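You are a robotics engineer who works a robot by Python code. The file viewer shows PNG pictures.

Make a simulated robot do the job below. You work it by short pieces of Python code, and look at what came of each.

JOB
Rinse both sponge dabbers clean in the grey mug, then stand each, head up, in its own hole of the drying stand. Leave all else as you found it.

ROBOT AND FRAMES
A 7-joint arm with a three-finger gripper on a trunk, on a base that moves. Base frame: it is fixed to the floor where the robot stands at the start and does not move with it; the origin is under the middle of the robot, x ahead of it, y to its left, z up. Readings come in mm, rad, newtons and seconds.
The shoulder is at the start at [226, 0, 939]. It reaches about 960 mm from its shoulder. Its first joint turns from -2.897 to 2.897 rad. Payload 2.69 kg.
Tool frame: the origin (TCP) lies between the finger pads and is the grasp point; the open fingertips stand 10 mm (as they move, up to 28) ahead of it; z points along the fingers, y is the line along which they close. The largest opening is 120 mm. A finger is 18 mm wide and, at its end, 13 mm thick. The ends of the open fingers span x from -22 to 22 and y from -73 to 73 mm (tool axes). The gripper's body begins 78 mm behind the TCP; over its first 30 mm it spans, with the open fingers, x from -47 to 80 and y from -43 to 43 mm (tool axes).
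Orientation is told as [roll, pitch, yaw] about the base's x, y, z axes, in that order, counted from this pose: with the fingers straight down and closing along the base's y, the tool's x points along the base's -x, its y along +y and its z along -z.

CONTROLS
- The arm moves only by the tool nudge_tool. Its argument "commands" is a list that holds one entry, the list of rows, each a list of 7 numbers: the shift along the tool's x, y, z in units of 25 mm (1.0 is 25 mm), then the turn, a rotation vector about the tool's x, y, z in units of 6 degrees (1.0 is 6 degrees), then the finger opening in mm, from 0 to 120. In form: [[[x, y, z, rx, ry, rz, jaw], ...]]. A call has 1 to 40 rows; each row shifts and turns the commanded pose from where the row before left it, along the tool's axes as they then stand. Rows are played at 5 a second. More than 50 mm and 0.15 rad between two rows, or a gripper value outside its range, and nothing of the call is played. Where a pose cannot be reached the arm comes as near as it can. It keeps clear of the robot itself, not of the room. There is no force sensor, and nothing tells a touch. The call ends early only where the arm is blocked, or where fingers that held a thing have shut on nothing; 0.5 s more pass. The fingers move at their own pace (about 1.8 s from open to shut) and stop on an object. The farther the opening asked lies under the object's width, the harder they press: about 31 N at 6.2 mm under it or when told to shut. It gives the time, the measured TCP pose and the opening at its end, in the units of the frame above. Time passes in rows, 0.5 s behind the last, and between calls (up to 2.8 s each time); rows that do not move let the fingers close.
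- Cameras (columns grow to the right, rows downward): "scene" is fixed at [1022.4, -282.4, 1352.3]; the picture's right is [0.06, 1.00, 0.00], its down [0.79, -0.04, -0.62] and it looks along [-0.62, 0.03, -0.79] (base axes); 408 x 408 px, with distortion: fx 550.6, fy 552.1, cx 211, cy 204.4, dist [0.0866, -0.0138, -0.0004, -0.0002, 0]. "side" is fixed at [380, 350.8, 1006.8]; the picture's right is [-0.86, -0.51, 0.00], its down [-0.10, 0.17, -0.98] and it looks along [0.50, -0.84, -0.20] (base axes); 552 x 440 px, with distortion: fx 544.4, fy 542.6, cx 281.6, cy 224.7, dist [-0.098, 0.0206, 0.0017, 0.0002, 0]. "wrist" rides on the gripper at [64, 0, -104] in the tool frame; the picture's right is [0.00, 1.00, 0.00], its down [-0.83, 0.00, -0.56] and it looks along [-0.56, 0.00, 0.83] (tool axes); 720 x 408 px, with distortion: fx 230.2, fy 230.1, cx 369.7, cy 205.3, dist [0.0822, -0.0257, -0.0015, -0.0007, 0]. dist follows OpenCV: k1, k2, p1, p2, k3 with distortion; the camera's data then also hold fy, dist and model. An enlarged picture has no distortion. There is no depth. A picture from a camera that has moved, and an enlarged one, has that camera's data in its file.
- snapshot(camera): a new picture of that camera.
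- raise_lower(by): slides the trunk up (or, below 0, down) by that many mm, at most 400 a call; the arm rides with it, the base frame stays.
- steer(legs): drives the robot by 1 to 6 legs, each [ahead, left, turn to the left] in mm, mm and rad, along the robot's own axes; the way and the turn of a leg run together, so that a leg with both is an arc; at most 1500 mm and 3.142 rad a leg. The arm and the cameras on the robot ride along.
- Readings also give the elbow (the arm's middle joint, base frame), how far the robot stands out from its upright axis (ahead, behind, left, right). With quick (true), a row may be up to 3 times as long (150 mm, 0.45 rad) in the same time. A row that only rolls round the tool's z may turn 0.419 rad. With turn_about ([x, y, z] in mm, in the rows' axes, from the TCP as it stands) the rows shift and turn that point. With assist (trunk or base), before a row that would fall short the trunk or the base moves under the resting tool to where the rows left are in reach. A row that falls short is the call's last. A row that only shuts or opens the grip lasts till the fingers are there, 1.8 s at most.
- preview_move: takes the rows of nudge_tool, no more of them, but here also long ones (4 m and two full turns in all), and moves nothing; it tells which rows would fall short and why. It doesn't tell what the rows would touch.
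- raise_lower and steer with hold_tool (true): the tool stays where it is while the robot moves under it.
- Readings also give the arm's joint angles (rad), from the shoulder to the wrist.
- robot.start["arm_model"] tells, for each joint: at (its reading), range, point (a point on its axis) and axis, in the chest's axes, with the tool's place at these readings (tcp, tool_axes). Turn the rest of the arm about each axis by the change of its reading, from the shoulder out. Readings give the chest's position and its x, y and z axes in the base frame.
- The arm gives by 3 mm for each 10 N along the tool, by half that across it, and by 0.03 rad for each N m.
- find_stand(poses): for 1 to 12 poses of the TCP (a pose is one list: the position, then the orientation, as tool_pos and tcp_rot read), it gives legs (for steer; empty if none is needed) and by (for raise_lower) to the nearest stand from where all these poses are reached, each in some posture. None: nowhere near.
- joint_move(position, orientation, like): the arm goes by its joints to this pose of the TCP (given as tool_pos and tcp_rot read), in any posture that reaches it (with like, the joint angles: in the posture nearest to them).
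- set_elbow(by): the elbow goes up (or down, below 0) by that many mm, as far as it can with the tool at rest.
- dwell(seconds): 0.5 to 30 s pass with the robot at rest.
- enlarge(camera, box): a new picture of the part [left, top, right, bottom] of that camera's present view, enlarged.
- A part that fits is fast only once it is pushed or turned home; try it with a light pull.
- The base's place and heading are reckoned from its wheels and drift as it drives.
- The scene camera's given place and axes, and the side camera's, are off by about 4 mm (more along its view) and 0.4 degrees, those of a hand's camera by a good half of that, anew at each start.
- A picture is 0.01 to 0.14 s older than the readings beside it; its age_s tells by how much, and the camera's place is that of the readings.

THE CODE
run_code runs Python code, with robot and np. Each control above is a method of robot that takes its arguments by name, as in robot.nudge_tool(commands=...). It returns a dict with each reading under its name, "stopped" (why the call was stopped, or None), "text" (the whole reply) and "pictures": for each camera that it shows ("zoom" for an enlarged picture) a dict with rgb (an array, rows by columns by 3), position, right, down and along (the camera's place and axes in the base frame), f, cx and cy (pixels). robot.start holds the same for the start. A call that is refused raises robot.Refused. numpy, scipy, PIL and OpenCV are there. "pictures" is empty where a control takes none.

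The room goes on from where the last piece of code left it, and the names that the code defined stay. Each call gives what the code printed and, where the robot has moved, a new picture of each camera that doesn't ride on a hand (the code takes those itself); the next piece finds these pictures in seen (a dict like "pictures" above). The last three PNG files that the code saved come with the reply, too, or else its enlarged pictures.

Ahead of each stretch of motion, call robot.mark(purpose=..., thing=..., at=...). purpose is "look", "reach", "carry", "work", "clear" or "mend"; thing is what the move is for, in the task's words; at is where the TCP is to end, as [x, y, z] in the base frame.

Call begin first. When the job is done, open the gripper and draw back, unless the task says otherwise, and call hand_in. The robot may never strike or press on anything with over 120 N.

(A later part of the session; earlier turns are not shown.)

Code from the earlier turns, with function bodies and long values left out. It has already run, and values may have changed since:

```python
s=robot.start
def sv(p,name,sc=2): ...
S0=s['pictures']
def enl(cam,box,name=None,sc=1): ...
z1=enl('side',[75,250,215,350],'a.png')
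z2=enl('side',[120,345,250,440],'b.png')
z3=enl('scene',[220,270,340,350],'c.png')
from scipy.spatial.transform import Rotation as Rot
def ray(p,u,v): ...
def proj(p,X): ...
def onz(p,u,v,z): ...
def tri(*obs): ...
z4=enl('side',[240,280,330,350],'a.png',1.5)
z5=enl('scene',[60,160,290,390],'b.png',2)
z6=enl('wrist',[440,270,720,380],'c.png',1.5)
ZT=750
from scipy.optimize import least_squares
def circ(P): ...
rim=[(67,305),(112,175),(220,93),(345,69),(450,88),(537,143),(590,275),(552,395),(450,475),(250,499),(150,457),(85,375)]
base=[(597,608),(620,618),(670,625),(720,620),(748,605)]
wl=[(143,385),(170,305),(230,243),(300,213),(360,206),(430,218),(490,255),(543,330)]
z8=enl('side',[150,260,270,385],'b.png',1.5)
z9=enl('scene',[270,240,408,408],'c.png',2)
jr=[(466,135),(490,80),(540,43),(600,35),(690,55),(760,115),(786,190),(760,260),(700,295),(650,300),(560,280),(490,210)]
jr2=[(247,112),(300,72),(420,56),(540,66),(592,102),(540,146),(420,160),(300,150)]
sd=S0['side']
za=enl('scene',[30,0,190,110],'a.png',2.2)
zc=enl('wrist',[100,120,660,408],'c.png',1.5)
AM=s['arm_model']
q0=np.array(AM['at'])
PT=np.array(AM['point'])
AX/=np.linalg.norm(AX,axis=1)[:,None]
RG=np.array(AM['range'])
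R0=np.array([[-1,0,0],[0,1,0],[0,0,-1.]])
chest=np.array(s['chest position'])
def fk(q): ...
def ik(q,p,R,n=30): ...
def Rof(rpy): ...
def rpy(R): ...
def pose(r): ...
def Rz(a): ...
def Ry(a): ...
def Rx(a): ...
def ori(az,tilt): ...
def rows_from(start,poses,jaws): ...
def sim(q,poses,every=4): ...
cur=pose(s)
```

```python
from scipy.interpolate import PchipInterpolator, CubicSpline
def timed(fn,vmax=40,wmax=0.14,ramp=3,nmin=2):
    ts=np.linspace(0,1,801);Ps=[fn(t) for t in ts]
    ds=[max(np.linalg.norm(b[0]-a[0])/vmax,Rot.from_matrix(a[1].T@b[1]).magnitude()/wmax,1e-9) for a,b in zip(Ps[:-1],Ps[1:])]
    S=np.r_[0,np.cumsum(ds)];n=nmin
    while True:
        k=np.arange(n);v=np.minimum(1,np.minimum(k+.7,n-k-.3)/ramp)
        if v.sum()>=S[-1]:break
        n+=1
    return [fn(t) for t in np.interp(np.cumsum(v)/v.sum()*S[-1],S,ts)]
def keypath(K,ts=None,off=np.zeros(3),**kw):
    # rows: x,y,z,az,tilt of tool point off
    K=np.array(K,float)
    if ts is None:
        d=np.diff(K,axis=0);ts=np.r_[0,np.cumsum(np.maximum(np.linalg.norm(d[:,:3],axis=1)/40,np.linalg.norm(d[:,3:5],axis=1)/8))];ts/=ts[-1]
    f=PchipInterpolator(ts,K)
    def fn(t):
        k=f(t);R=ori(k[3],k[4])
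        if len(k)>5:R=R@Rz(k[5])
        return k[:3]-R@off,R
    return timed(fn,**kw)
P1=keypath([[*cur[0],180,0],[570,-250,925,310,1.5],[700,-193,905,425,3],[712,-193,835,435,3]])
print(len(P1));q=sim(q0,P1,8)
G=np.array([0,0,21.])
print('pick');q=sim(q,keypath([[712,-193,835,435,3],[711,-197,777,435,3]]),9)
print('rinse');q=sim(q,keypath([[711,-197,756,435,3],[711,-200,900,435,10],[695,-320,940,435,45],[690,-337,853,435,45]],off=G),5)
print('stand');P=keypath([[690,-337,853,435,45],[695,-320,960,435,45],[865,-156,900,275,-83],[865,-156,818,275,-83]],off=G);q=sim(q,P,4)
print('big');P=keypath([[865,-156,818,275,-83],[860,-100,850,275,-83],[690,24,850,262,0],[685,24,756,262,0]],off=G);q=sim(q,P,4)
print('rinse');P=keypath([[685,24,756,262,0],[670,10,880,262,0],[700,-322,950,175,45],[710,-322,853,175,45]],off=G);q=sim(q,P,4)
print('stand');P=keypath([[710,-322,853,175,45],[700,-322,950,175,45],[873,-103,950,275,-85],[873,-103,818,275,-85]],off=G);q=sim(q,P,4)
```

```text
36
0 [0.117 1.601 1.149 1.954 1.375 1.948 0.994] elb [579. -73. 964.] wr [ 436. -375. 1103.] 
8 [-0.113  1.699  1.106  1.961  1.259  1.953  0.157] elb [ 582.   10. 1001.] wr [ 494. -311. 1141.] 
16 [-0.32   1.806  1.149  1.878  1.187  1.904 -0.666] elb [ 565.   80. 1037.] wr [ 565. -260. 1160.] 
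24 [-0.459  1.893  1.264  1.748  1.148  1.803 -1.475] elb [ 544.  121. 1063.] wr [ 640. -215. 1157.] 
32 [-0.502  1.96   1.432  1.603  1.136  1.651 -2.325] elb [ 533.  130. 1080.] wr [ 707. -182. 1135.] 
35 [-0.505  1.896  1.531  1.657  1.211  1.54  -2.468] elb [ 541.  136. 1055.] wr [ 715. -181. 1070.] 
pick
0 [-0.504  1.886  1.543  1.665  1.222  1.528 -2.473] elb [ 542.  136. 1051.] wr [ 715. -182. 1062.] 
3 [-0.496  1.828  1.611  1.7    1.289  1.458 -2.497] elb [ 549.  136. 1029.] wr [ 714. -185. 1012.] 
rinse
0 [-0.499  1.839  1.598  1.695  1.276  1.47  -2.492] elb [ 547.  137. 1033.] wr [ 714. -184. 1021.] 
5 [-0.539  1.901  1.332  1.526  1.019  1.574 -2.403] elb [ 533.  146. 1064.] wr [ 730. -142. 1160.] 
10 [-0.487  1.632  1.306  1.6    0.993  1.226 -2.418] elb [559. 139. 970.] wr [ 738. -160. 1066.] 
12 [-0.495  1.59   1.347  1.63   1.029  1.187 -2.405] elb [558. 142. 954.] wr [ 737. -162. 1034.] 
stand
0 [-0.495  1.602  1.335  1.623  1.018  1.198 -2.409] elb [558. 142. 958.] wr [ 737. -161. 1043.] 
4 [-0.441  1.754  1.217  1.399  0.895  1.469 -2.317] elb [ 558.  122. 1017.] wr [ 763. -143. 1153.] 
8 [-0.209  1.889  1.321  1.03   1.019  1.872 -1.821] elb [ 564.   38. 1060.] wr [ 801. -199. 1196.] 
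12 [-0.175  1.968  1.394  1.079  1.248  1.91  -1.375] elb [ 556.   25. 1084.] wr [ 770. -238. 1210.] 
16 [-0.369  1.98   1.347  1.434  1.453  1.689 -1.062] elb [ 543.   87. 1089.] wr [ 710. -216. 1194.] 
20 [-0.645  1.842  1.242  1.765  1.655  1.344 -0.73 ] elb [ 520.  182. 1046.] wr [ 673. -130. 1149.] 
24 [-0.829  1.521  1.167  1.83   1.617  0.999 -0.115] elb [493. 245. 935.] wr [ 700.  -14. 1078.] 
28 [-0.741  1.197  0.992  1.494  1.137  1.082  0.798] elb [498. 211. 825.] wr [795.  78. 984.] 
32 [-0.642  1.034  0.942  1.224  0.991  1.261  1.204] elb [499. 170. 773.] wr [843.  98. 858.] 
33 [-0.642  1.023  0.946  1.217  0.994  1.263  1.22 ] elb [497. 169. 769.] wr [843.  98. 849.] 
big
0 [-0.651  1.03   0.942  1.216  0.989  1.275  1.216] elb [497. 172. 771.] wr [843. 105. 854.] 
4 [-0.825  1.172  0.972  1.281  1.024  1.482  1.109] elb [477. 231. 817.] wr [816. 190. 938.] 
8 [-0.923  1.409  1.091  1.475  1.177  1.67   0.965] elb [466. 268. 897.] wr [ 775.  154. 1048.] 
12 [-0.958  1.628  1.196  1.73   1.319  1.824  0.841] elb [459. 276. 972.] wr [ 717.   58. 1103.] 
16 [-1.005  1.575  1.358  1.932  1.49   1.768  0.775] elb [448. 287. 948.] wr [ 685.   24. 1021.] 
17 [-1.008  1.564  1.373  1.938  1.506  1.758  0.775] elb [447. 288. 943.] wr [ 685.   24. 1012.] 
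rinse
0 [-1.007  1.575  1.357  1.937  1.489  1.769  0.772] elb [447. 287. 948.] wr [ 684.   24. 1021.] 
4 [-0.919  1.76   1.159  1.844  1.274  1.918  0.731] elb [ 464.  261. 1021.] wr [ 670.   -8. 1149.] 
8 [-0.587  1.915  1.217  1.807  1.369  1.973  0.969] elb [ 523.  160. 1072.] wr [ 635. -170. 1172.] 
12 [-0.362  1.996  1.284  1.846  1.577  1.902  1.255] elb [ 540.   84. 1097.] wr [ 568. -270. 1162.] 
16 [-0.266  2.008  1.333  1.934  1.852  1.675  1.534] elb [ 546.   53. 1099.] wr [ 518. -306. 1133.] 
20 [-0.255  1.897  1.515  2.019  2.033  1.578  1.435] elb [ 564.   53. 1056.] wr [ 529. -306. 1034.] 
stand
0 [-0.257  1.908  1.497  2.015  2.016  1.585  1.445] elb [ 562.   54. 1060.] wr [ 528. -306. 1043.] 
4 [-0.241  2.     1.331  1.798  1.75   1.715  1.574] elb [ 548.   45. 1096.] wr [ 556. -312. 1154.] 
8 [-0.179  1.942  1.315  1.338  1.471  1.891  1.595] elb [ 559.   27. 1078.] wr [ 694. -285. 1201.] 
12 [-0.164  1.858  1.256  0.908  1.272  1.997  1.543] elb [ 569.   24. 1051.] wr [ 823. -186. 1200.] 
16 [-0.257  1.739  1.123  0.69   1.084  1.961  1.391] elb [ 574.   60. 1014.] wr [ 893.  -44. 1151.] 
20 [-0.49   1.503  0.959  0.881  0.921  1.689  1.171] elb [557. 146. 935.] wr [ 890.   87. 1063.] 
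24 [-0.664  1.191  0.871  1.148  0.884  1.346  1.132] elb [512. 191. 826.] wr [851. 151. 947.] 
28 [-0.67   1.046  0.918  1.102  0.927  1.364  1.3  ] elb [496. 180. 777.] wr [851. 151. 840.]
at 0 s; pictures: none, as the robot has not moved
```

```python
def box(x0,x1,y0,y1,z0,z1,st=5):
    g=[np.linspace(a,b,max(2,int(abs(b-a)/st)+1)) for a,b in ((x0,x1),(y0,y1),(z0,z1))]
    X=np.stack(np.meshgrid(*g,indexing='ij'),-1);m=np.ones(X.shape[:3],bool);m[1:-1,1:-1,1:-1]=False
    return X[m]
def hand(j):
    h=j/2
    return dict(f2=box(-22,22,h,h+13,-20,27),f1=box(-9,9,-h-13,-h,-20,27),k2=box(-24,24,h+3,h+22,-35,-18),k1=box(-11,11,-h-22,-h-3,-35,-18),
      p2=box(-22,22,15,max(38,h+20),-78,-35),p1=box(-10,10,-max(38,h+20),-15,-78,-35),body=box(-30,30,-43,43,-140,-78),dark=box(-47,-30,-17,17,-135,-84),cam=box(30,80,-22,22,-130,-90),wrist=box(-48,48,-48,48,-285,-165,12))
MUG=np.array([694,-322.5]);JAR=np.array([724,-81.])
def d_mug(X):
    r=np.linalg.norm(X[:,:2]-MUG,axis=1);z=X[:,2]
    zc=np.clip(z,750,884);rw=55+(zc-750)/136*15
    return np.minimum(np.hypot(r-rw,z-zc)-1.5,np.hypot(r-np.clip(r,69,76),z-np.clip(z,881,886)))
def d_cyl(X,c,R,h): return np.hypot(np.maximum(np.linalg.norm(X[:,:2]-c,axis=1)-R,0),np.maximum(X[:,2]-h,0))
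def d_box(X,c,az,hs):
    L=(X-c)@Rz(az);return np.linalg.norm(np.maximum(np.abs(L)-hs,0),axis=1)
OB=dict(mug=d_mug,mughandle=lambda X:d_box(X,np.array([790,-325,840]),0,[25,18,47]),jar=lambda X:np.minimum(d_cyl(X,JAR,47,822),d_cyl(X,JAR,37,840)),table=lambda X:X[:,2]-750,
  stand=lambda X:d_box(X,np.array([869,-130,770]),-6,[26,56,23]),pots=lambda X:np.minimum(d_cyl(X,np.array([998,-66]),28,815),d_cyl(X,np.array([1020,-172]),28,815)))
def clear(P,j,extra={}):
    H={**hand(j),**extra};out={}
    for i,(p,R) in enumerate(P):
        for hn,h in H.items():
            X=h@R.T+p
            for on,f in OB.items():
                d=float(f(X).min())
                if on not in out or d<out[on][0]: out[on]=(round(d,1),hn,i)
    return out
print(clear(P1[:12],120));print(clear(P1[12:],24))
jaws=np.interp(np.arange(len(P1)),[0,14],[112,22])
CMD=cur
def go(P,j,**kw):
    global CMD,last
    rows=rows_from(CMD,P,j)
    last=robot.nudge_tool(commands=[rows],**kw);CMD=P[-1]
    print(last['text']);m=pose(last);print('err',m[0]-CMD[0],np.degrees(Rot.from_matrix(m[1]@CMD[1].T).as_rotvec()))
    return last
def mark(purpose,thing,P): robot.mark(purpose=purpose,thing=thing,at=[float(x) for x in P[-1][0]])
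print(robot.preview_move(commands=[rows_from(CMD,P1,jaws)])['text'])
```

```text
{'mug': (28.3, 'f1', 11), 'mughandle': (170.4, 'k1', 11), 'jar': (206.9, 'f1', 11), 'table': (90.8, 'f2', 0), 'stand': (281.4, 'f1', 11), 'pots': (419.9, 'f1', 11)}
{'mug': (17.3, 'f2', 17), 'mughandle': (84.6, 'body', 23), 'jar': (47.6, 'f2', 23), 'table': (56.9, 'f2', 23), 'stand': (96.9, 'f2', 23), 'pots': (243.3, 'p2', 23)}
every row is in reach
at 0 s; pictures: scene, side
```

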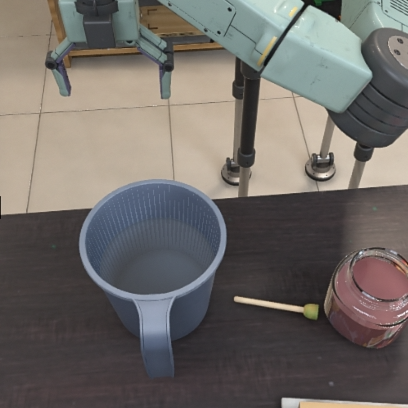

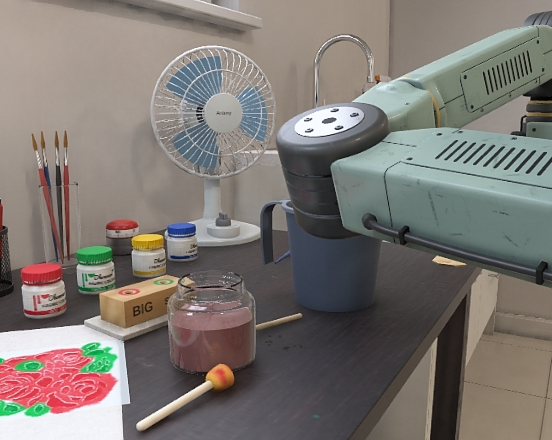

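```python
P1=keypath([[*cur[0],180,0],[565,-240,925,310,1.5],[698,-191,905,425,3],[712,-193,835,435,3]])
jaws=np.interp(np.arange(len(P1)),[0,14],[112,22])
print(len(P1),clear(P1[12:],24))
mark('reach','small sponge dabber',P1)
r=go(P1,jaws)
W1=robot.snapshot(camera='wrist')['pictures']['wrist'];sv(W1,'c.png',1.6)
```

```text
36 {'mug': (20.6, 'f2', 18), 'mughandle': (84.6, 'body', 23), 'jar': (47.6, 'f2', 23), 'table': (56.9, 'f2', 23), 'stand': (96.9, 'f2', 23), 'pots': (243.3, 'p2', 23)}
t: 7.7
tool_pos: [711.4, -195.3, 835.4]
tcp_rot: [0.0, -0.059, -1.83]
finger_gap: 22.2
joint angles: [-0.508, 1.897, 1.531, 1.66, 1.204, 1.536, -2.47]
elbow: [539.5, 134.2, 1055.0]
joints allow a turn about the tool's z of: [5.411, -0.524]
trunk travel left (down, up): [-516.0, 98.0]
robot x, y, heading: [2.1, 1.9, -0.0]
stands out: [763.0, 306.0, 306.0, 306.0]
chest position: [125.4, 1.5, 938.6]
chest axes: [[1.0, 0.0, 0.0001], [0.0, 1.0, 0.0001], [-0.0001, -0.0001, 1.0]]
err [-0.6 -2.3  0.4] [-0.368  0.098  0.149]
at 8 s; pictures: scene, side, c.png
```

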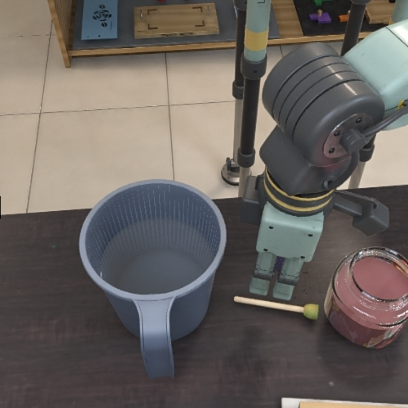

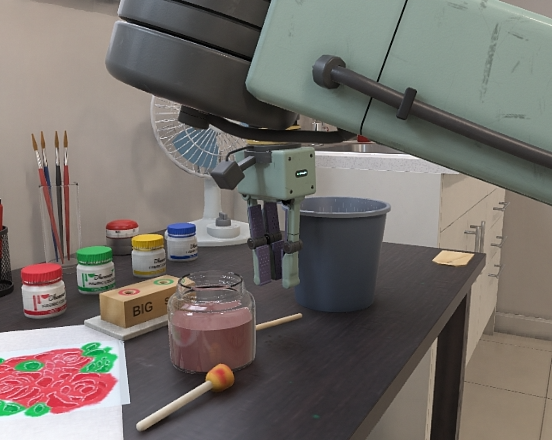

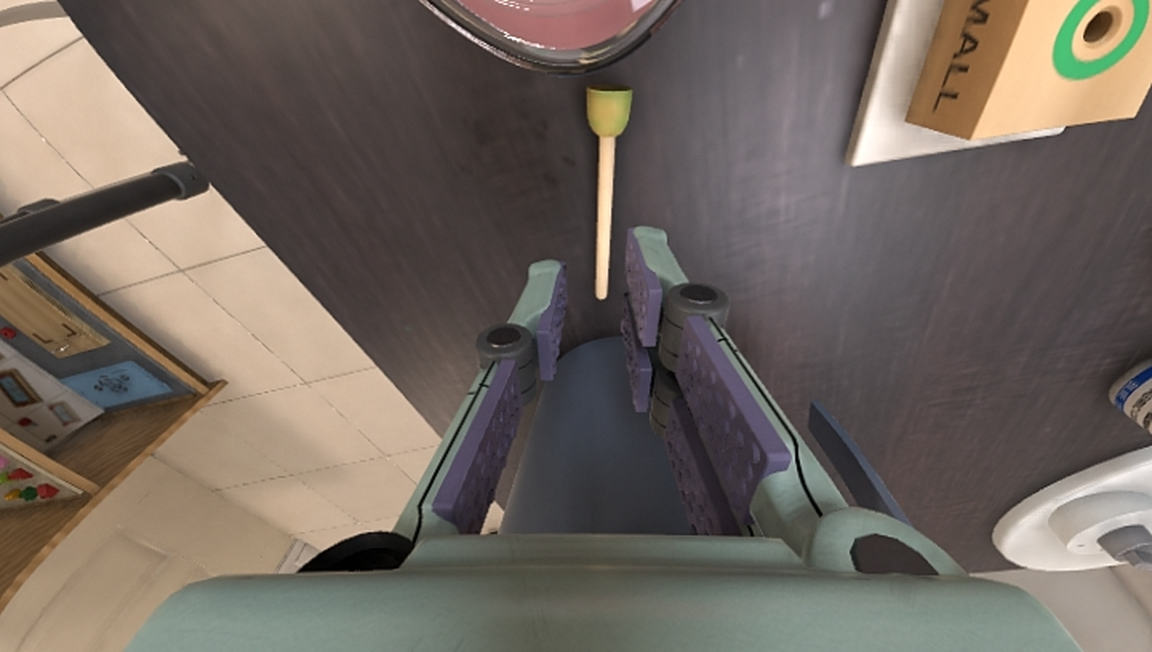

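```python
r1=robot.snapshot(camera='wrist');print(r1['text']);W1=r1['pictures']['wrist'];print({a:b for a,b in W1.items() if a!='rgb'})
e1=enl('side',[200,135,400,335],'a.png',2)
e2=enl('scene',[200,150,400,350],'b.png',2.4)
e3=enl('wrist',[290,40,470,220],'c.png',1.6)
```

```text
taken
{'position': array([ 727.5, -127.8,  934.5]), 'right': array([ 0.968, -0.253, -0.004]), 'down': array([-0.2  , -0.773,  0.603]), 'along': array([-0.155, -0.582, -0.798]), 'f': 230.2, 'cx': 369.7, 'cy': 205.3, 'fy': 230.1, 'dist': array([ 0.082, -0.026, -0.002, -0.001,  0.   ]), 'model': 'radial', 'age_s': 0.055}
at 8 s; pictures: a.png, b.png, c.png
```

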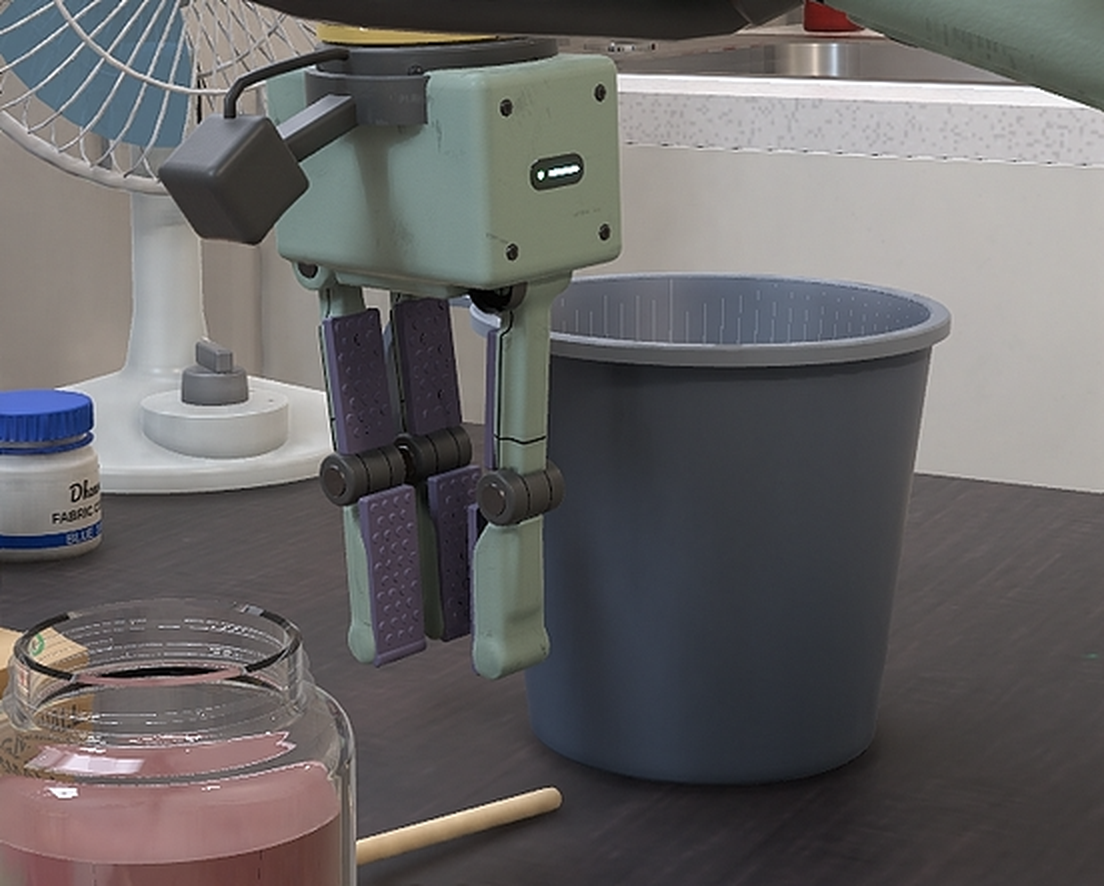

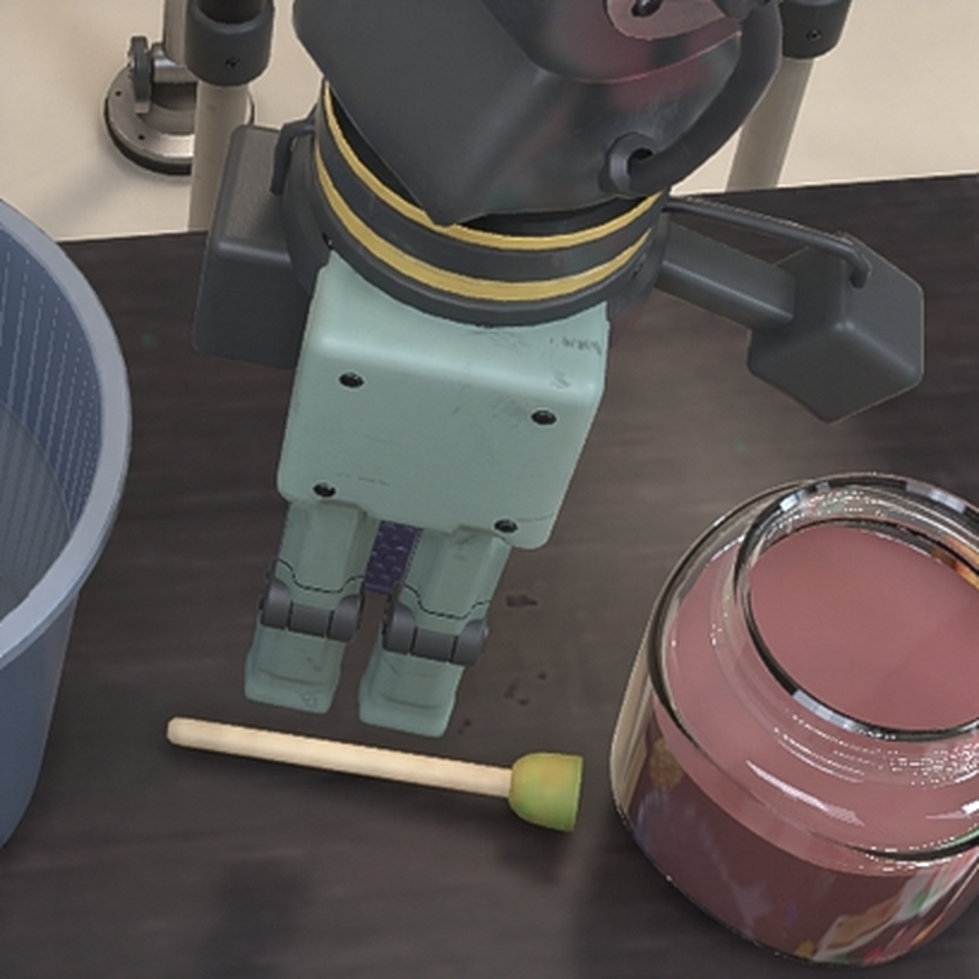

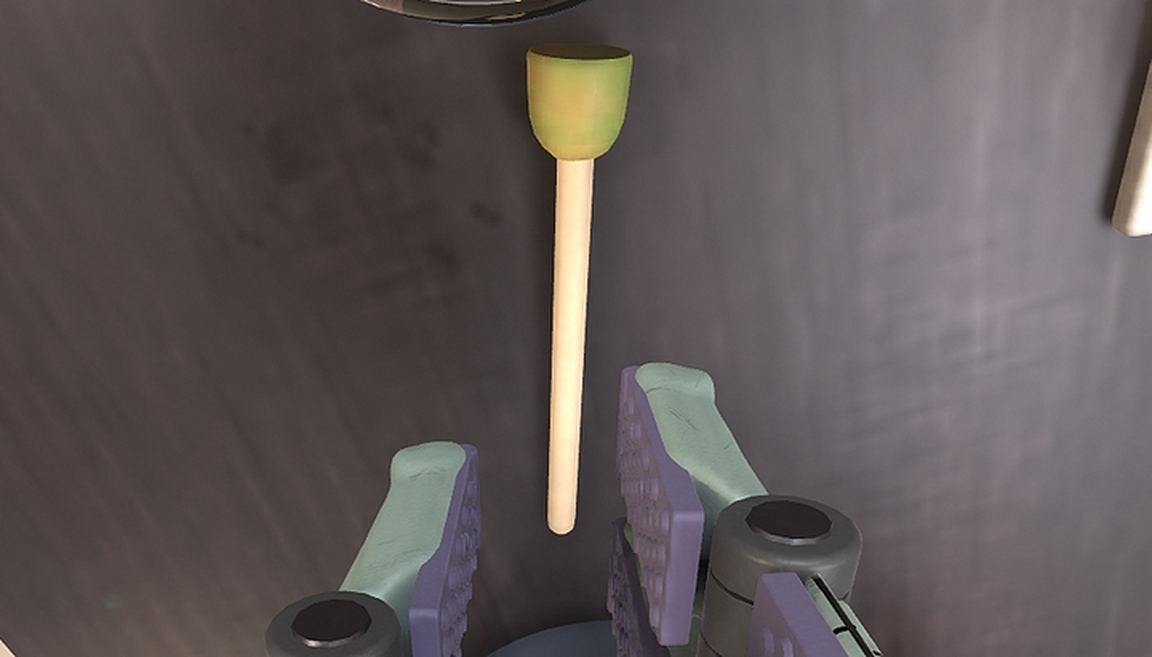

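```python
T0=pose(s);T1=pose(last)
def intool(T,X): return (X-T[0])@T[1]
for n,o in dict(tipcorner=((e1,379/2,667/2),(e3,625/1.6,367/1.6)),kn2=((e1,335/2,483/2),(e3,789/1.6,521/1.6)),kn1=((e1,492/2,500/2),(e3,330/1.6,620/1.6))).items():
    X,e=tri(*o);print(n,X,intool(T1,X),e)
print('end',tri((z4,568/1.5,335/1.5),(z3,48,167.5),(e3,561/1.6,531/1.6)),tri((z4,568/1.5,335/1.5),(e3,561/1.6,531/1.6)),tri((z3,48,167.5),(e3,561/1.6,531/1.6)))
print('tip',tri((z3,331,210.5),(e3,580/1.6,51/1.6)))
f1=enl('wrist',[510,0,720,120],'a.png',1.6)
f2=enl('side',[235,235,325,335],'b.png',2)
f3=enl('scene',[230,245,330,335],'c.png',2.4)
```

```text
tipcorner [ 727.428 -181.293  804.228] [19.454 11.902 30.077] [0.69, 0.69]
kn2 [ 741.306 -181.233  855.113] [ 20.063  25.302 -20.933] [0.81, 0.81]
kn1 [ 690.055 -179.599  857.456] [  8.389 -24.657 -22.59 ] [0.97, 0.97]
end (array([ 702.133, -237.514,  754.13 ]), [1.47, 1.64, 2.25]) (array([ 703.272, -241.034,  751.398]), [0.3, 0.3]) (array([ 703.997, -236.467,  759.317]), [0.13, 0.13])
tip (array([ 730.284, -142.192,  768.139]), [0.44, 0.44])
at 8 s; pictures: a.png, b.png, c.png
```

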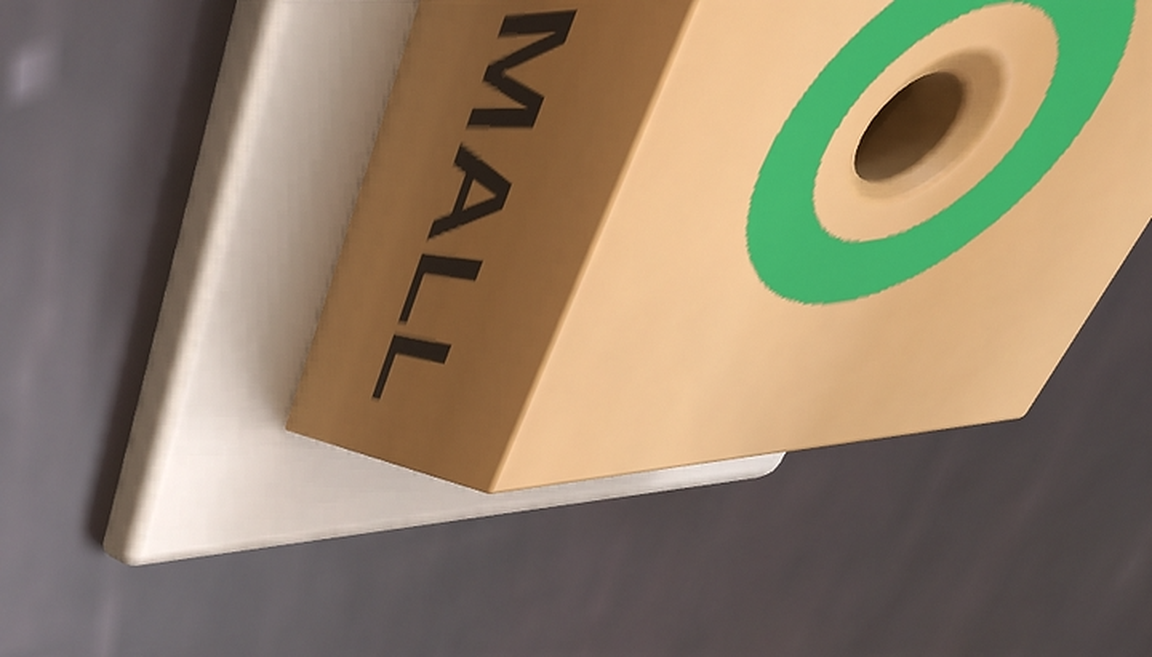

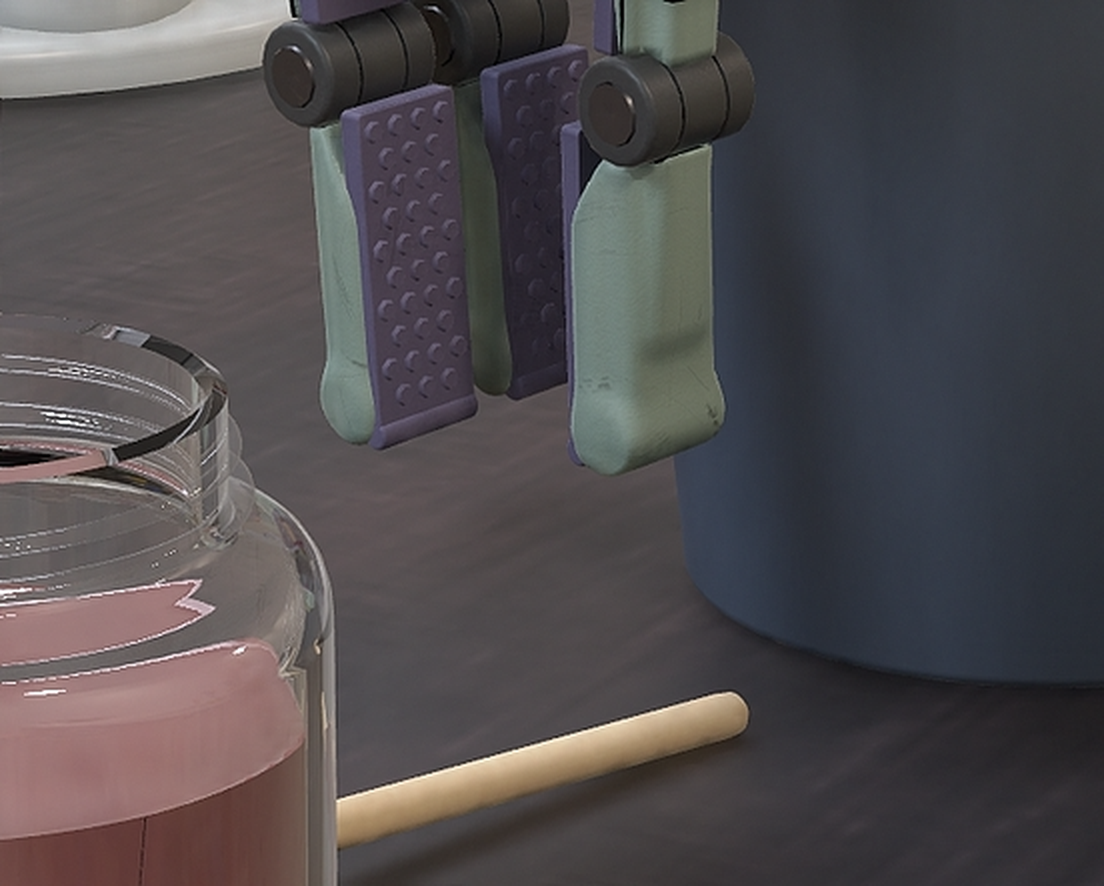

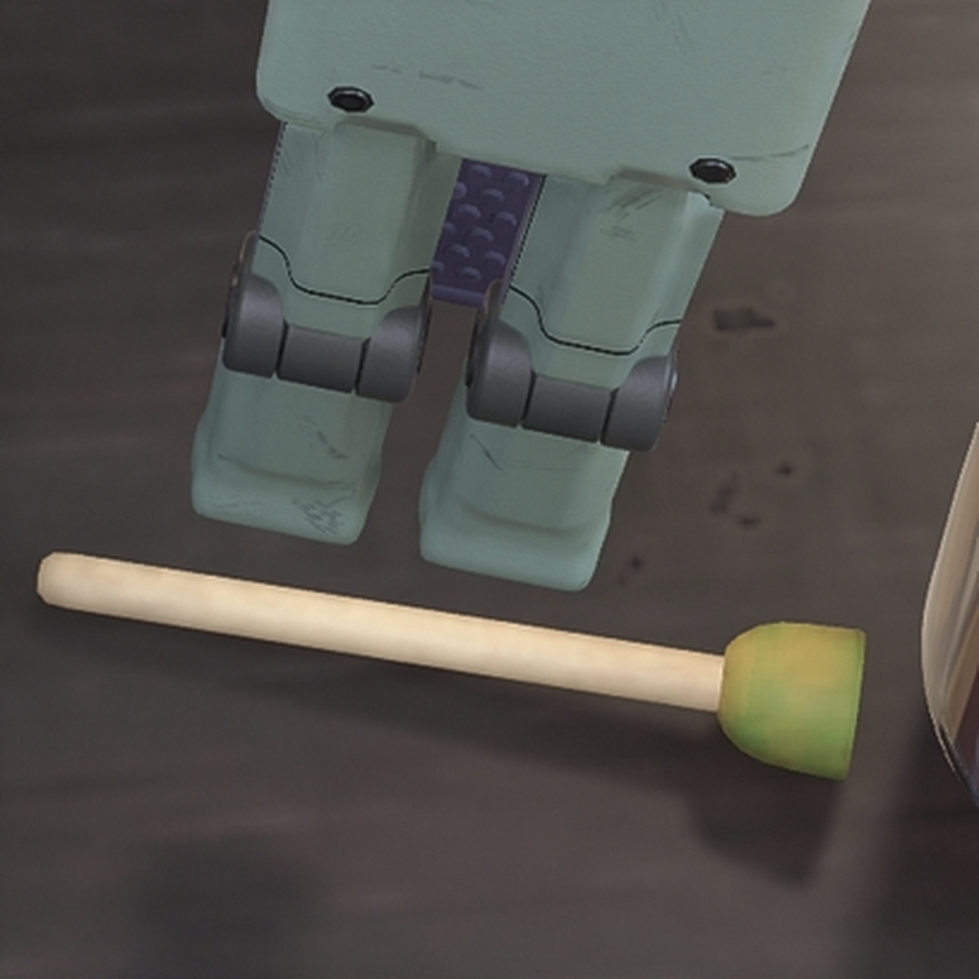

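```python
OBS=[]  # (cam,pic,T,u,v,name,sigma px)
def ob(cam,pic,T,sc,sig=1.5,**pts):
    for n,(u,v) in pts.items(): OBS.append((cam,pic,T,(u+.5)/sc-.5,(v+.5)/sc-.5,n,sig))
ob('side',f2,T1,2,sEnd=(728,714),t_kn2=(292,77),t_kn1=(610,113),t_tip=(380,449))
ob('side',e1,T1,2,t_smA=(506,107),t_smB=(600,93),t_smC=(512,252),t_smD=(604,232))
ob('scene',f3,T1,2.4,sEnd=(62,579),sTip=(857,704),t_spC=(713,171),t_spD=(351,99))
ob('scene',e2,T1,2.4,t_spA=(543,417),t_spB=(351,380),g2=(148,340))
ob('wrist',e3,T1,1.6,sEnd=(561,524),sTip=(580,51),t_kn2=(789,521),t_kn1=(330,620),t_tip=(625,367),g2=(112,603))
ob('wrist',z6,T0,1.5,sEnd=(86,244),g1=(778,10))
ob('scene',z9,T0,2,A=(222,785),B=(766,808))
ob('side',z1,T0,1,B=(198,227),C=(363,122),hS=(352.5,149))
ring=[(814,195),(830,130),(880,62),(945,15),(1005,3),(1058,52),(1040,115),(985,183),(920,228),(855,242)]
c,rr,e=circ([onz(f1,u/1.6,v/1.6,792) for u,v in ring]);print(c,rr,e);hs=proj(f1,[*c,792])[0]*1.6;print(hs)
print('chamfer',circ([onz(f1,u/1.6,v/1.6,792) for u,v in [(854,165),(880,107),(930,62),(980,47),(1013,80),(990,135),(940,180),(885,198)]]))
print('hole',circ([onz(f1,u/1.6,v/1.6,789) for u,v in [(940,72),(965,95),(950,135),(915,168),(875,183)]]))
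ob('wrist',f1,T1,1.6,2,A=(490,492),C=(1024,417),hS=hs)
ob('side',S0['side'],T0,2,.7,g1=(632,833));ob('scene',S0['scene'],T0,2.4,.7,g1=(899,500),g3=(129,592))
ob('wrist',zc,T0,1.5,1,g3=(387,312),t_on1=(100,265),t_on2=(990,211))
ob('scene',za,T0,2.2,t_om1=(117,407),t_om2=(768,412))
def corr(cam,pic,T,cp):
    d=cp[cam];M=np.stack([pic['right'],pic['down'],pic['along']],1)
    M2=M@Rot.from_rotvec(np.radians(d[3:])).as_matrix()
    o={k:v for k,v in pic.items()};o.update(position=pic['position']+M@d[:3],right=M2[:,0],down=M2[:,1],along=M2[:,2]);return o
GN=dict(xa=23,xb=10,ky=25,kz=-21,tx=21,tz=28,xs=18,z1=-120,z2=-88,oy=74,oz=-40,sy=43)
def toolpts(g):
    return dict(t_kn2=[g['xa'],g['ky'],g['kz']],t_kn1=[g['xb'],-g['ky'],g['kz']],t_tip=[g['tx'],11.5,g['tz']],
     t_on2=[g['xa'],g['ky']+49,g['oz']],t_on1=[g['xb'],-g['ky']-49,g['oz']],t_om2=[-g['xa'],g['ky']+49,g['oz']],t_om1=[-g['xb'],-g['ky']-49,g['oz']],
     **{f't_s{a}{b}':[sx*g['xs'],sy*g['sy'],g[z]] for a,sy in (('m',-1),('p',1)) for b,sx,z in (('A',1,'z1'),('B',-1,'z1'),('C',1,'z2'),('D',-1,'z2'))})
def BA(verbose=True):
    names=sorted({o[5] for o in OBS if not o[5].startswith('t_')})
    X0=[tri(*[(o[1],o[3],o[4]) for o in OBS if o[5]==n])[0] for n in names]
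    gk=list(GN)
    def un(x): return dict(scene=x[:6],side=x[6:12],wrist=x[12:18]),dict(zip(gk,x[18:18+len(gk)])),dict(zip(names,x[18+len(gk):].reshape(-1,3)))
    def res(x):
        cp,g,W=un(x);tp=toolpts(g);r=[]
        for cam,pic,T,u,v,n,sg in OBS:
            X=T[0]+T[1]@np.array(tp[n]) if n.startswith('t_') else W[n]
            r+=list((proj(corr(cam,pic,T,cp),X)[0]-[u,v])/sg)
        sg=np.array([3,3,5,.3,.3,.3])
        return np.r_[r,cp['scene']/sg,cp['side']/sg,cp['wrist']/sg/.55,[(g[k]-GN[k])/(1 if k=='tz' else 10) for k in gk]]
    sol=least_squares(res,np.r_[np.zeros(18),list(GN.values()),np.ravel(X0)],loss='soft_l1')
    cp,g,W=un(sol.x)
    if verbose:
        print(cp,{k:round(float(v),1) for k,v in g.items()},W,sep='\n')
        print([(o[0],o[5],sol.fun[2*i:2*i+2].round(1)) for i,o in enumerate(OBS) if np.abs(sol.fun[2*i:2*i+2]).max()>1.3])
    return cp,g,W
CP,GG,WW=BA()
```

```text
[ 871.41  -163.579] 8.882603827051504 0.28088744727679893
[931.843 126.242]
chamfer (array([ 871.37 , -163.436]), np.float64(5.62164156688378), np.float64(0.16041766189445955))
hole (array([ 872.518, -164.023]), np.float64(4.052039865772205), np.float64(0.05094457698966933))
{'scene': array([ 0.345,  0.801, -0.72 , -0.107, -0.032,  0.48 ]), 'side': array([-0.771, -0.762,  1.361,  0.016,  0.007,  0.029]), 'wrist': array([ 0.364, -1.953, -1.327, -0.003, -0.305, -0.128])}
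{'xa': 23.1, 'xb': 10.1, 'ky': 24.2, 'kz': -23.4, 'tx': 22.0, 'tz': 28.0, 'xs': 17.0, 'z1': -128.7, 'z2': -92.7, 'oy': 74.0, 'oz': -43.6, 'sy': 42.2}
{'A': array([ 841.543, -184.694,  792.287]), 'B': array([853.427, -75.612, 793.285]), 'C': array([ 892.449, -190.976,  791.008]), 'g1': array([576.729, -34.256, 750.367]), 'g2': array([ 580.355, -232.186,  749.217]), 'g3': array([ 610.026, -464.44 ,  751.161]), 'hS': array([ 869.833, -160.954,  792.701]), 'sEnd': array([ 703.77 , -234.658,  754.148]), 'sTip': array([ 730.021, -140.94 ,  759.661])}
[('wrist', 't_kn1', array([4.1, 0.3])), ('wrist', 't_tip', array([ 1.9, -0.1])), ('wrist', 't_on1', array([-9.4,  0.4])), ('wrist', 't_on2', array([-3.4, -0.6]))]
at 8 s; pictures: none, as the robot has not moved
```

```python
def C(cam,pic): return corr(cam,pic,None,CP)
def ontool(pic,T,u,v,ax,val):
    o,d=ray(pic,u,v);o=intool(T,o);d=d@T[1];return o+d*(val-o[ax])/d[ax]
for z in (880,885,890): print(z,circ([onz(C('scene',z5),u/2,v/2,z) for u,v in rim]),circ([onz(C('side',e1),u/2,v/2,z) for u,v in [(600,274),(700,272),(800,277),(900,291),(948,313),(900,335),(800,346),(700,348),(600,344),(473,313)]]))
print(circ([onz(C('scene',z5),u/2,v/2,ZT) for u,v in [(225,585),(250,610),(282,630),(400,641),(450,620),(490,585),(518,540)]]))
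for z in (826,830,834): print('water',z,circ([onz(C('scene',z5),u/2,v/2,z) for u,v in wl]))
print('inner',circ([onz(C('scene',z5),u/2,v/2,886) for u,v in [(90,295),(130,185),(230,106),(345,84),(450,103),(530,165),(567,275),(530,385),(440,455),(320,479),(200,452),(115,375)]]))
print('jar',circ([onz(C('scene',z9),u/2,v/2,839) for u,v in jr]),circ([onz(C('side',z8),u/1.5,v/1.5,839) for u,v in jr2]))
print('dark',[ontool(C('scene',za),T0,u/2.2,v/2.2,0,-47) for u,v in [(302,160),(455,155),(326,310),(478,305)]])
print('dark',[ontool(C('scene',e2),T1,u/2.4,v/2.4,1,15) for u,v in [(194,347),(212,240)]])
print('cam',[ontool(C('scene',e2),T1,u/2.4,v/2.4,1,12) for u,v in [(748,365),(830,422),(922,375),(842,322),(660,288),(760,330)]])
print('body',[ontool(C('scene',e2),T1,u/2.4,v/2.4,1,41) for u,v in [(277,497),(548,550),(315,340),(603,390)]])
```

```text
880 (array([ 691.703, -323.734]), np.float64(76.85679819313305), np.float64(0.5785084636916185)) (array([ 724.031, -375.621]), np.float64(81.13096704992601), np.float64(1.0674757487465927))
885 (array([ 695.215, -323.293]), np.float64(76.04327907429982), np.float64(0.5723850275521509)) (array([ 710.573, -347.12 ]), np.float64(77.94390609583074), np.float64(1.0255421887016585))
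890 (array([ 698.727, -322.853]), np.float64(75.2297599554731), np.float64(0.5662615914127086)) (array([ 697.114, -318.618]), np.float64(74.75684514173031), np.float64(0.9836086286567041))
(array([ 695.116, -323.576]), np.float64(55.876105154881195), np.float64(0.16634783541194445))
water 826 (array([ 691.907, -323.737]), np.float64(63.13159446419058), np.float64(0.4318499985826751))
water 830 (array([ 694.426, -323.421]), np.float64(62.65184596186), np.float64(0.42856829166855337))
water 834 (array([ 696.946, -323.104]), np.float64(62.1720974595366), np.float64(0.42528658475440245))
inner (array([ 695.157, -322.866]), np.float64(69.12098957591664), np.float64(0.6771332627113006))
jar (array([728.463, -83.245]), np.float64(33.958494577674), np.float64(0.3628853762725242)) (array([726.867, -82.099]), np.float64(35.532010299793164), np.float64(1.02200373684997))
dark [array([ -47.   ,  -12.762, -127.872]), array([ -47.   ,   17.015, -127.561]), array([-47.   , -14.377, -92.824]), array([-47.   ,  16.539, -92.437])]
dark [array([-46.038,  15.   , -92.111]), array([ -45.868,   15.   , -125.813])]
cam [array([  54.947,   12.   , -115.073]), array([  73.466,   12.   , -102.662]), array([  84.801,   12.   , -121.723]), array([  67.314,   12.   , -132.437]), array([  34.72 ,   12.   , -132.397]), array([  54.368,   12.   , -125.855])]
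body [array([-25.18 ,  41.   , -85.663]), array([ 26.22 ,  41.   , -85.681]), array([ -24.529,   41.   , -136.515]), array([  25.398,   41.   , -137.927])]
at 8 s; pictures: none, as the robot has not moved
```

```python
MUG[:]=[695.5,-323];JAR[:]=[728,-83]
def d_mug(X):
    r=np.linalg.norm(X[:,:2]-MUG,axis=1);z=X[:,2]
    zc=np.clip(z,750,886);rw=55+(zc-750)/138*15.3
    return np.minimum(np.hypot(r-rw,z-zc)-1.2,np.hypot(r-np.clip(r,69,76),z-np.clip(z,882,889)))
OB['mug']=d_mug
OB['stand']=lambda X:d_box(X,np.array([873,-133.5,770]),-6.3,[26,55,22.7])
def hand(j):
    h=j/2
    return dict(f2=box(-22,22,h,h+13,-20,27),f1=box(-9,9,-h-13,-h,-20,27),k2=box(-24,24,h+5,h+22,-32,-15),k1=box(-11,11,-h-22,-h-5,-32,-15),
      p2=box(-22,22,12,max(38,h+20),-85,-32),p1=box(-10,10,-max(38,h+20),-12,-85,-32),piv=box(-25,25,-40,40,-85,-78),body=box(-26,26,-43,43,-140,-84),dark=box(-47,-26,-16,16,-130,-91),cam=box(47,82,-13,13,-130,-90),stalk=box(26,55,-6,6,-140,-118),flange=box(-40,40,-40,40,-165,-135,10),wrist=box(-50,50,-50,50,-285,-165,12))
P=keypath([[712,-193,835,435,3],[713.8,-197.5,800,434.4,3],[713.9,-198,779,434.4,3]],vmax=14)
print(len(P),clear(P,17))
mark('reach','small sponge dabber',P)
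r=go(P,17)
T2=pose(last)
g1=enl('side',[225,260,325,345],'a.png',2)
g3=enl('wrist',[290,40,470,220],'c.png',1.6)
```

```text
7 {'mug': (7.3, 'dark', 4), 'mughandle': (75.7, 'flange', 6), 'jar': (24.6, 'cam', 6), 'table': (0.9, 'f2', 6), 'stand': (86.0, 'p2', 6), 'pots': (231.1, 'cam', 6)}
t: 9.4
tool_pos: [714.4, -197.0, 779.7]
tcp_rot: [-0.005, -0.055, -1.839]
finger_gap: 17.2
joint angles: [-0.494, 1.833, 1.613, 1.686, 1.278, 1.459, -2.475]
elbow: [549.0, 136.6, 1030.7]
joints allow a turn about the tool's z of: [5.411, -0.698]
trunk travel left (down, up): [-516.0, 98.0]
robot x, y, heading: [2.1, 1.9, -0.0]
stands out: [767.0, 306.0, 306.0, 306.0]
chest position: [125.5, 1.5, 938.6]
chest axes: [[1.0, 0.0, -0.0001], [0.0, 1.0, 0.0], [0.0001, 0.0, 1.0]]
err [0.5 1.  0.7] [-0.069  0.316  0.218]
at 9 s; pictures: scene, side, a.png, c.png
```

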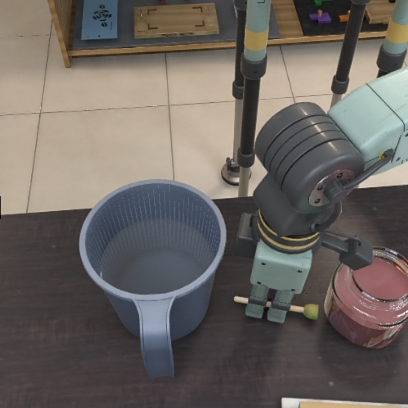

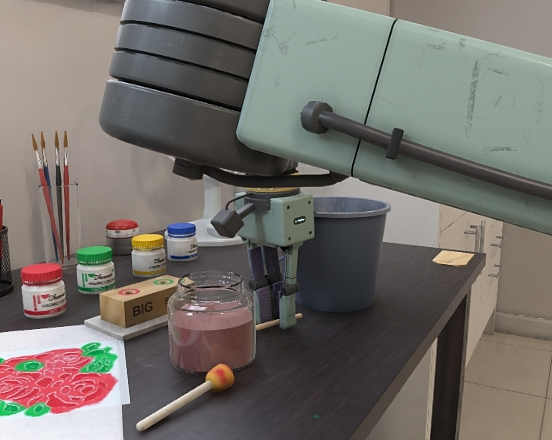

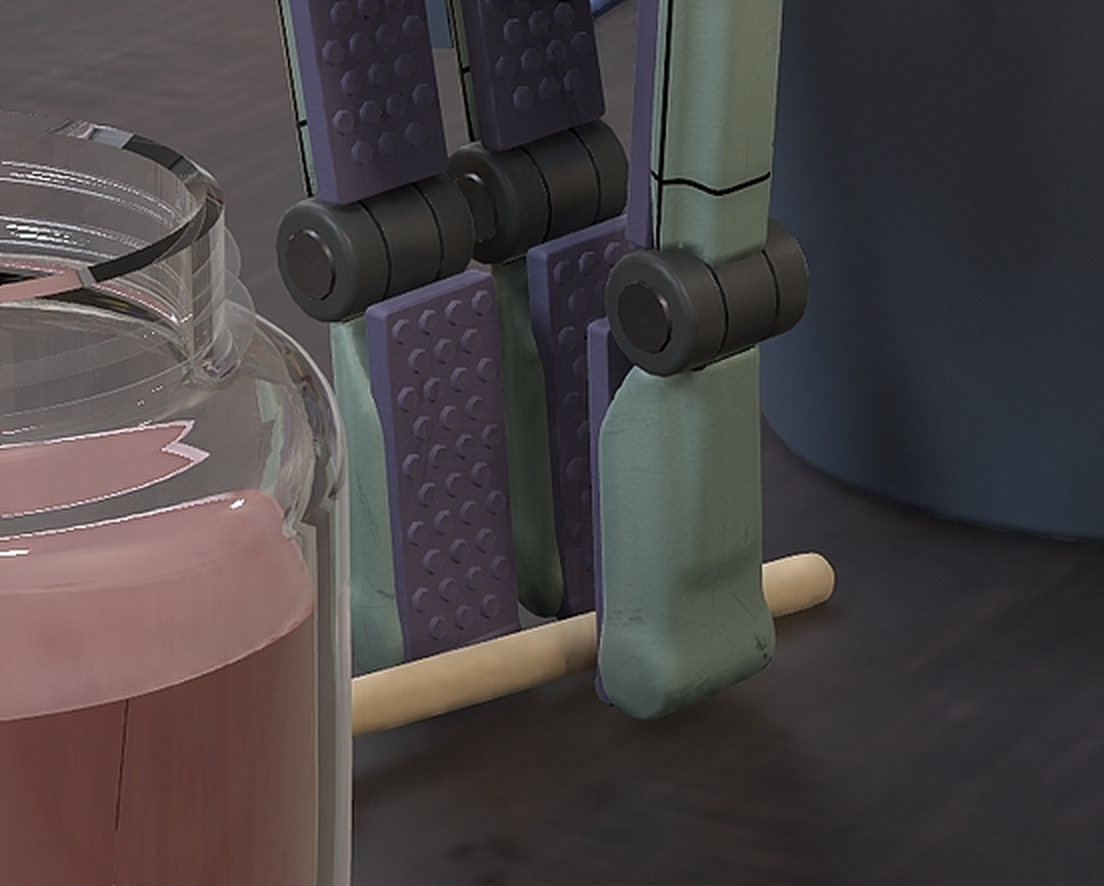

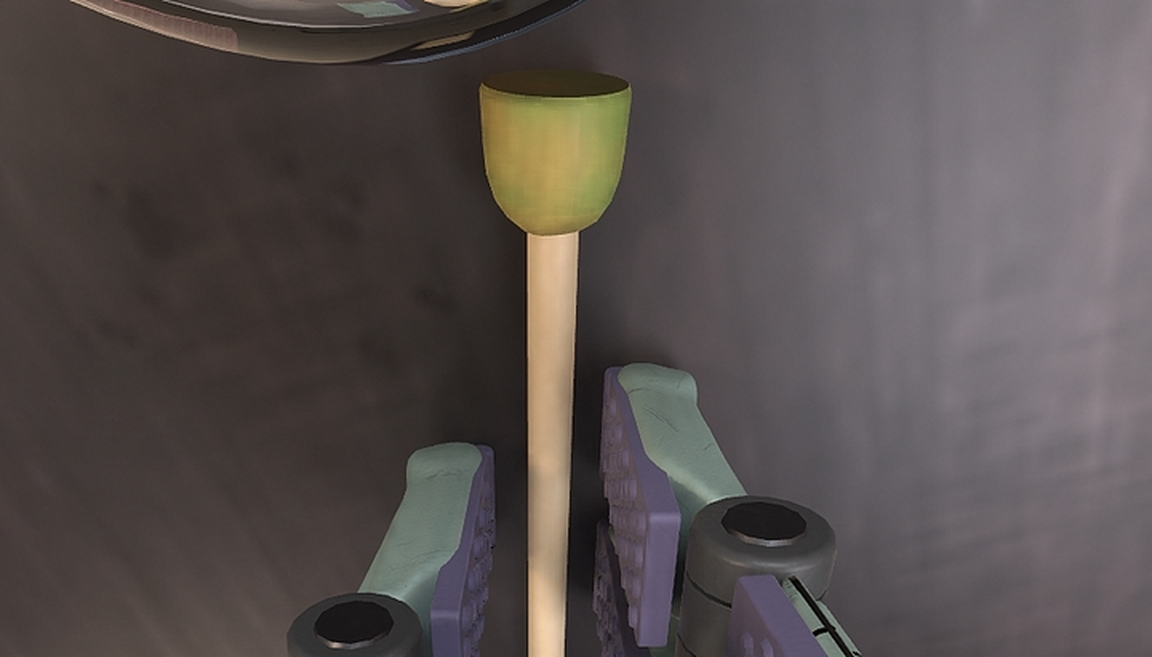

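```python
cg=C('side',g1)
print([ontool(cg,T2,u/2,v/2,1,0.3) for u,v in [(355,706),(595,640),(815,577)]])
print('thumb tip',ontool(cg,T2,603/2,703/2,1,-10),'kn1',ontool(cg,T2,644/2,319/2,1,-21.7),'kn2',ontool(cg,T2,310/2,265/2,1,21.7))
print(intool(T2,WW['sEnd']),intool(T2,WW['sTip']))
print(tri((C('wrist',g3),556/1.6,84/1.6),(C('scene',f3),857/2.4,704/2.4)))
g2=enl('scene',[225,255,335,345],'b.png',2.4)
```

```text
[array([37.117,  0.3  , 19.664]), array([-1.104,  0.3  , 24.071]), array([-38.986,   0.3  ,  28.106])]
thumb tip [  7.505 -10.     26.344] kn1 [  8.979 -21.7   -25.07 ] kn2 [ 22.269  21.7   -25.452]
[-37.665  -0.132  27.665] [59.209  0.29  16.808]
(array([ 731.472, -141.054,  761.737]), [0.66, 0.66])
at 9 s; pictures: b.png
```

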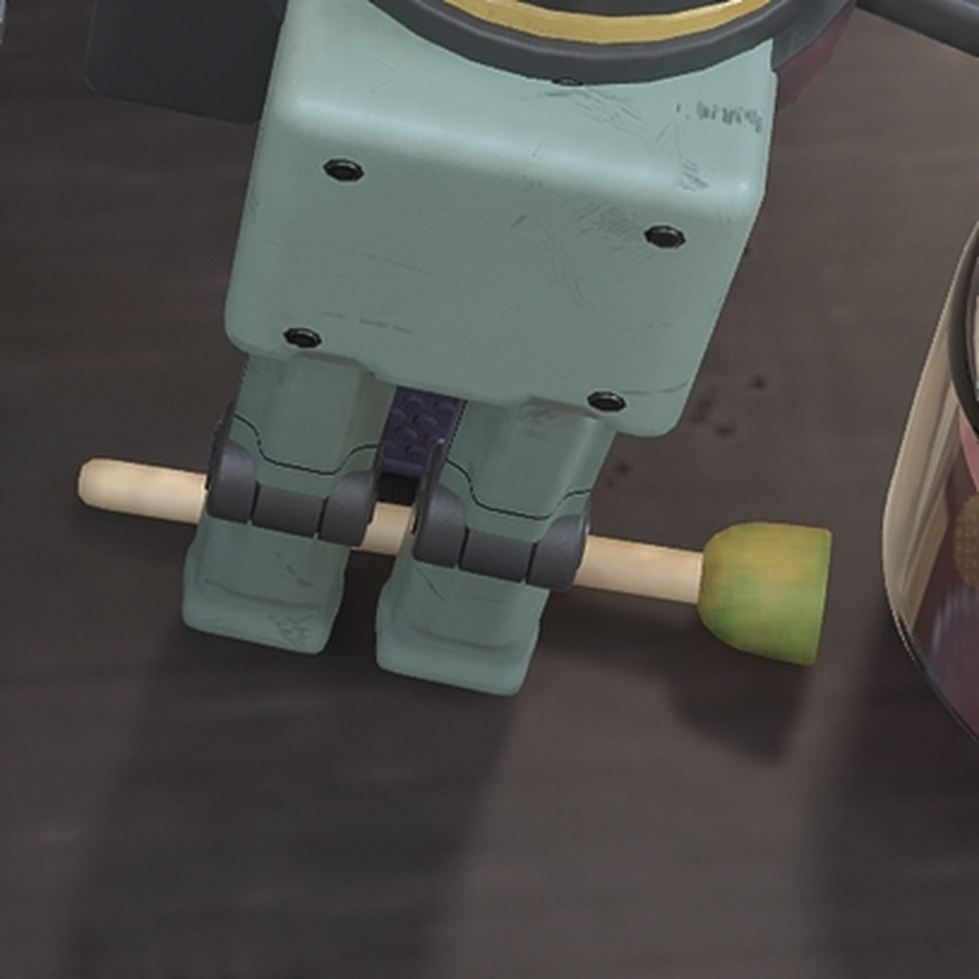

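```python
Pg=(np.array([713.7,-198.9,776.3]),ori(434.4,2.4))
mark('reach','small sponge dabber',[Pg])
r=go([Pg,Pg,Pg],[17,0,0])
T3=pose(last)
g1=enl('side',[225,260,325,345],'a.png',2)
g2=enl('scene',[225,255,335,345],'b.png',2.4)
g3=enl('wrist',[290,40,470,220],'c.png',1.6)
```

```text
t: 10.7
tool_pos: [716.2, -198.9, 778.8]
tcp_rot: [0.005, -0.041, -1.842]
finger_gap: 7.0
joint angles: [-0.483, 1.838, 1.621, 1.682, 1.288, 1.457, -2.48]
elbow: [550.5, 132.6, 1033.0]
joints allow a turn about the tool's z of: [5.411, -0.698]
trunk travel left (down, up): [-516.0, 98.0]
robot x, y, heading: [2.1, 1.9, -0.0]
stands out: [766.0, 306.0, 306.0, 306.0]
chest position: [125.4, 1.5, 938.6]
chest axes: [[1.0, 0.0, 0.0002], [0.0, 1.0, -0.0001], [-0.0002, 0.0001, 1.0]]
err [2.5 0.  2.5] [-0.028 -0.289  0.073]
at 11 s; pictures: scene, side, a.png, b.png, c.png
```

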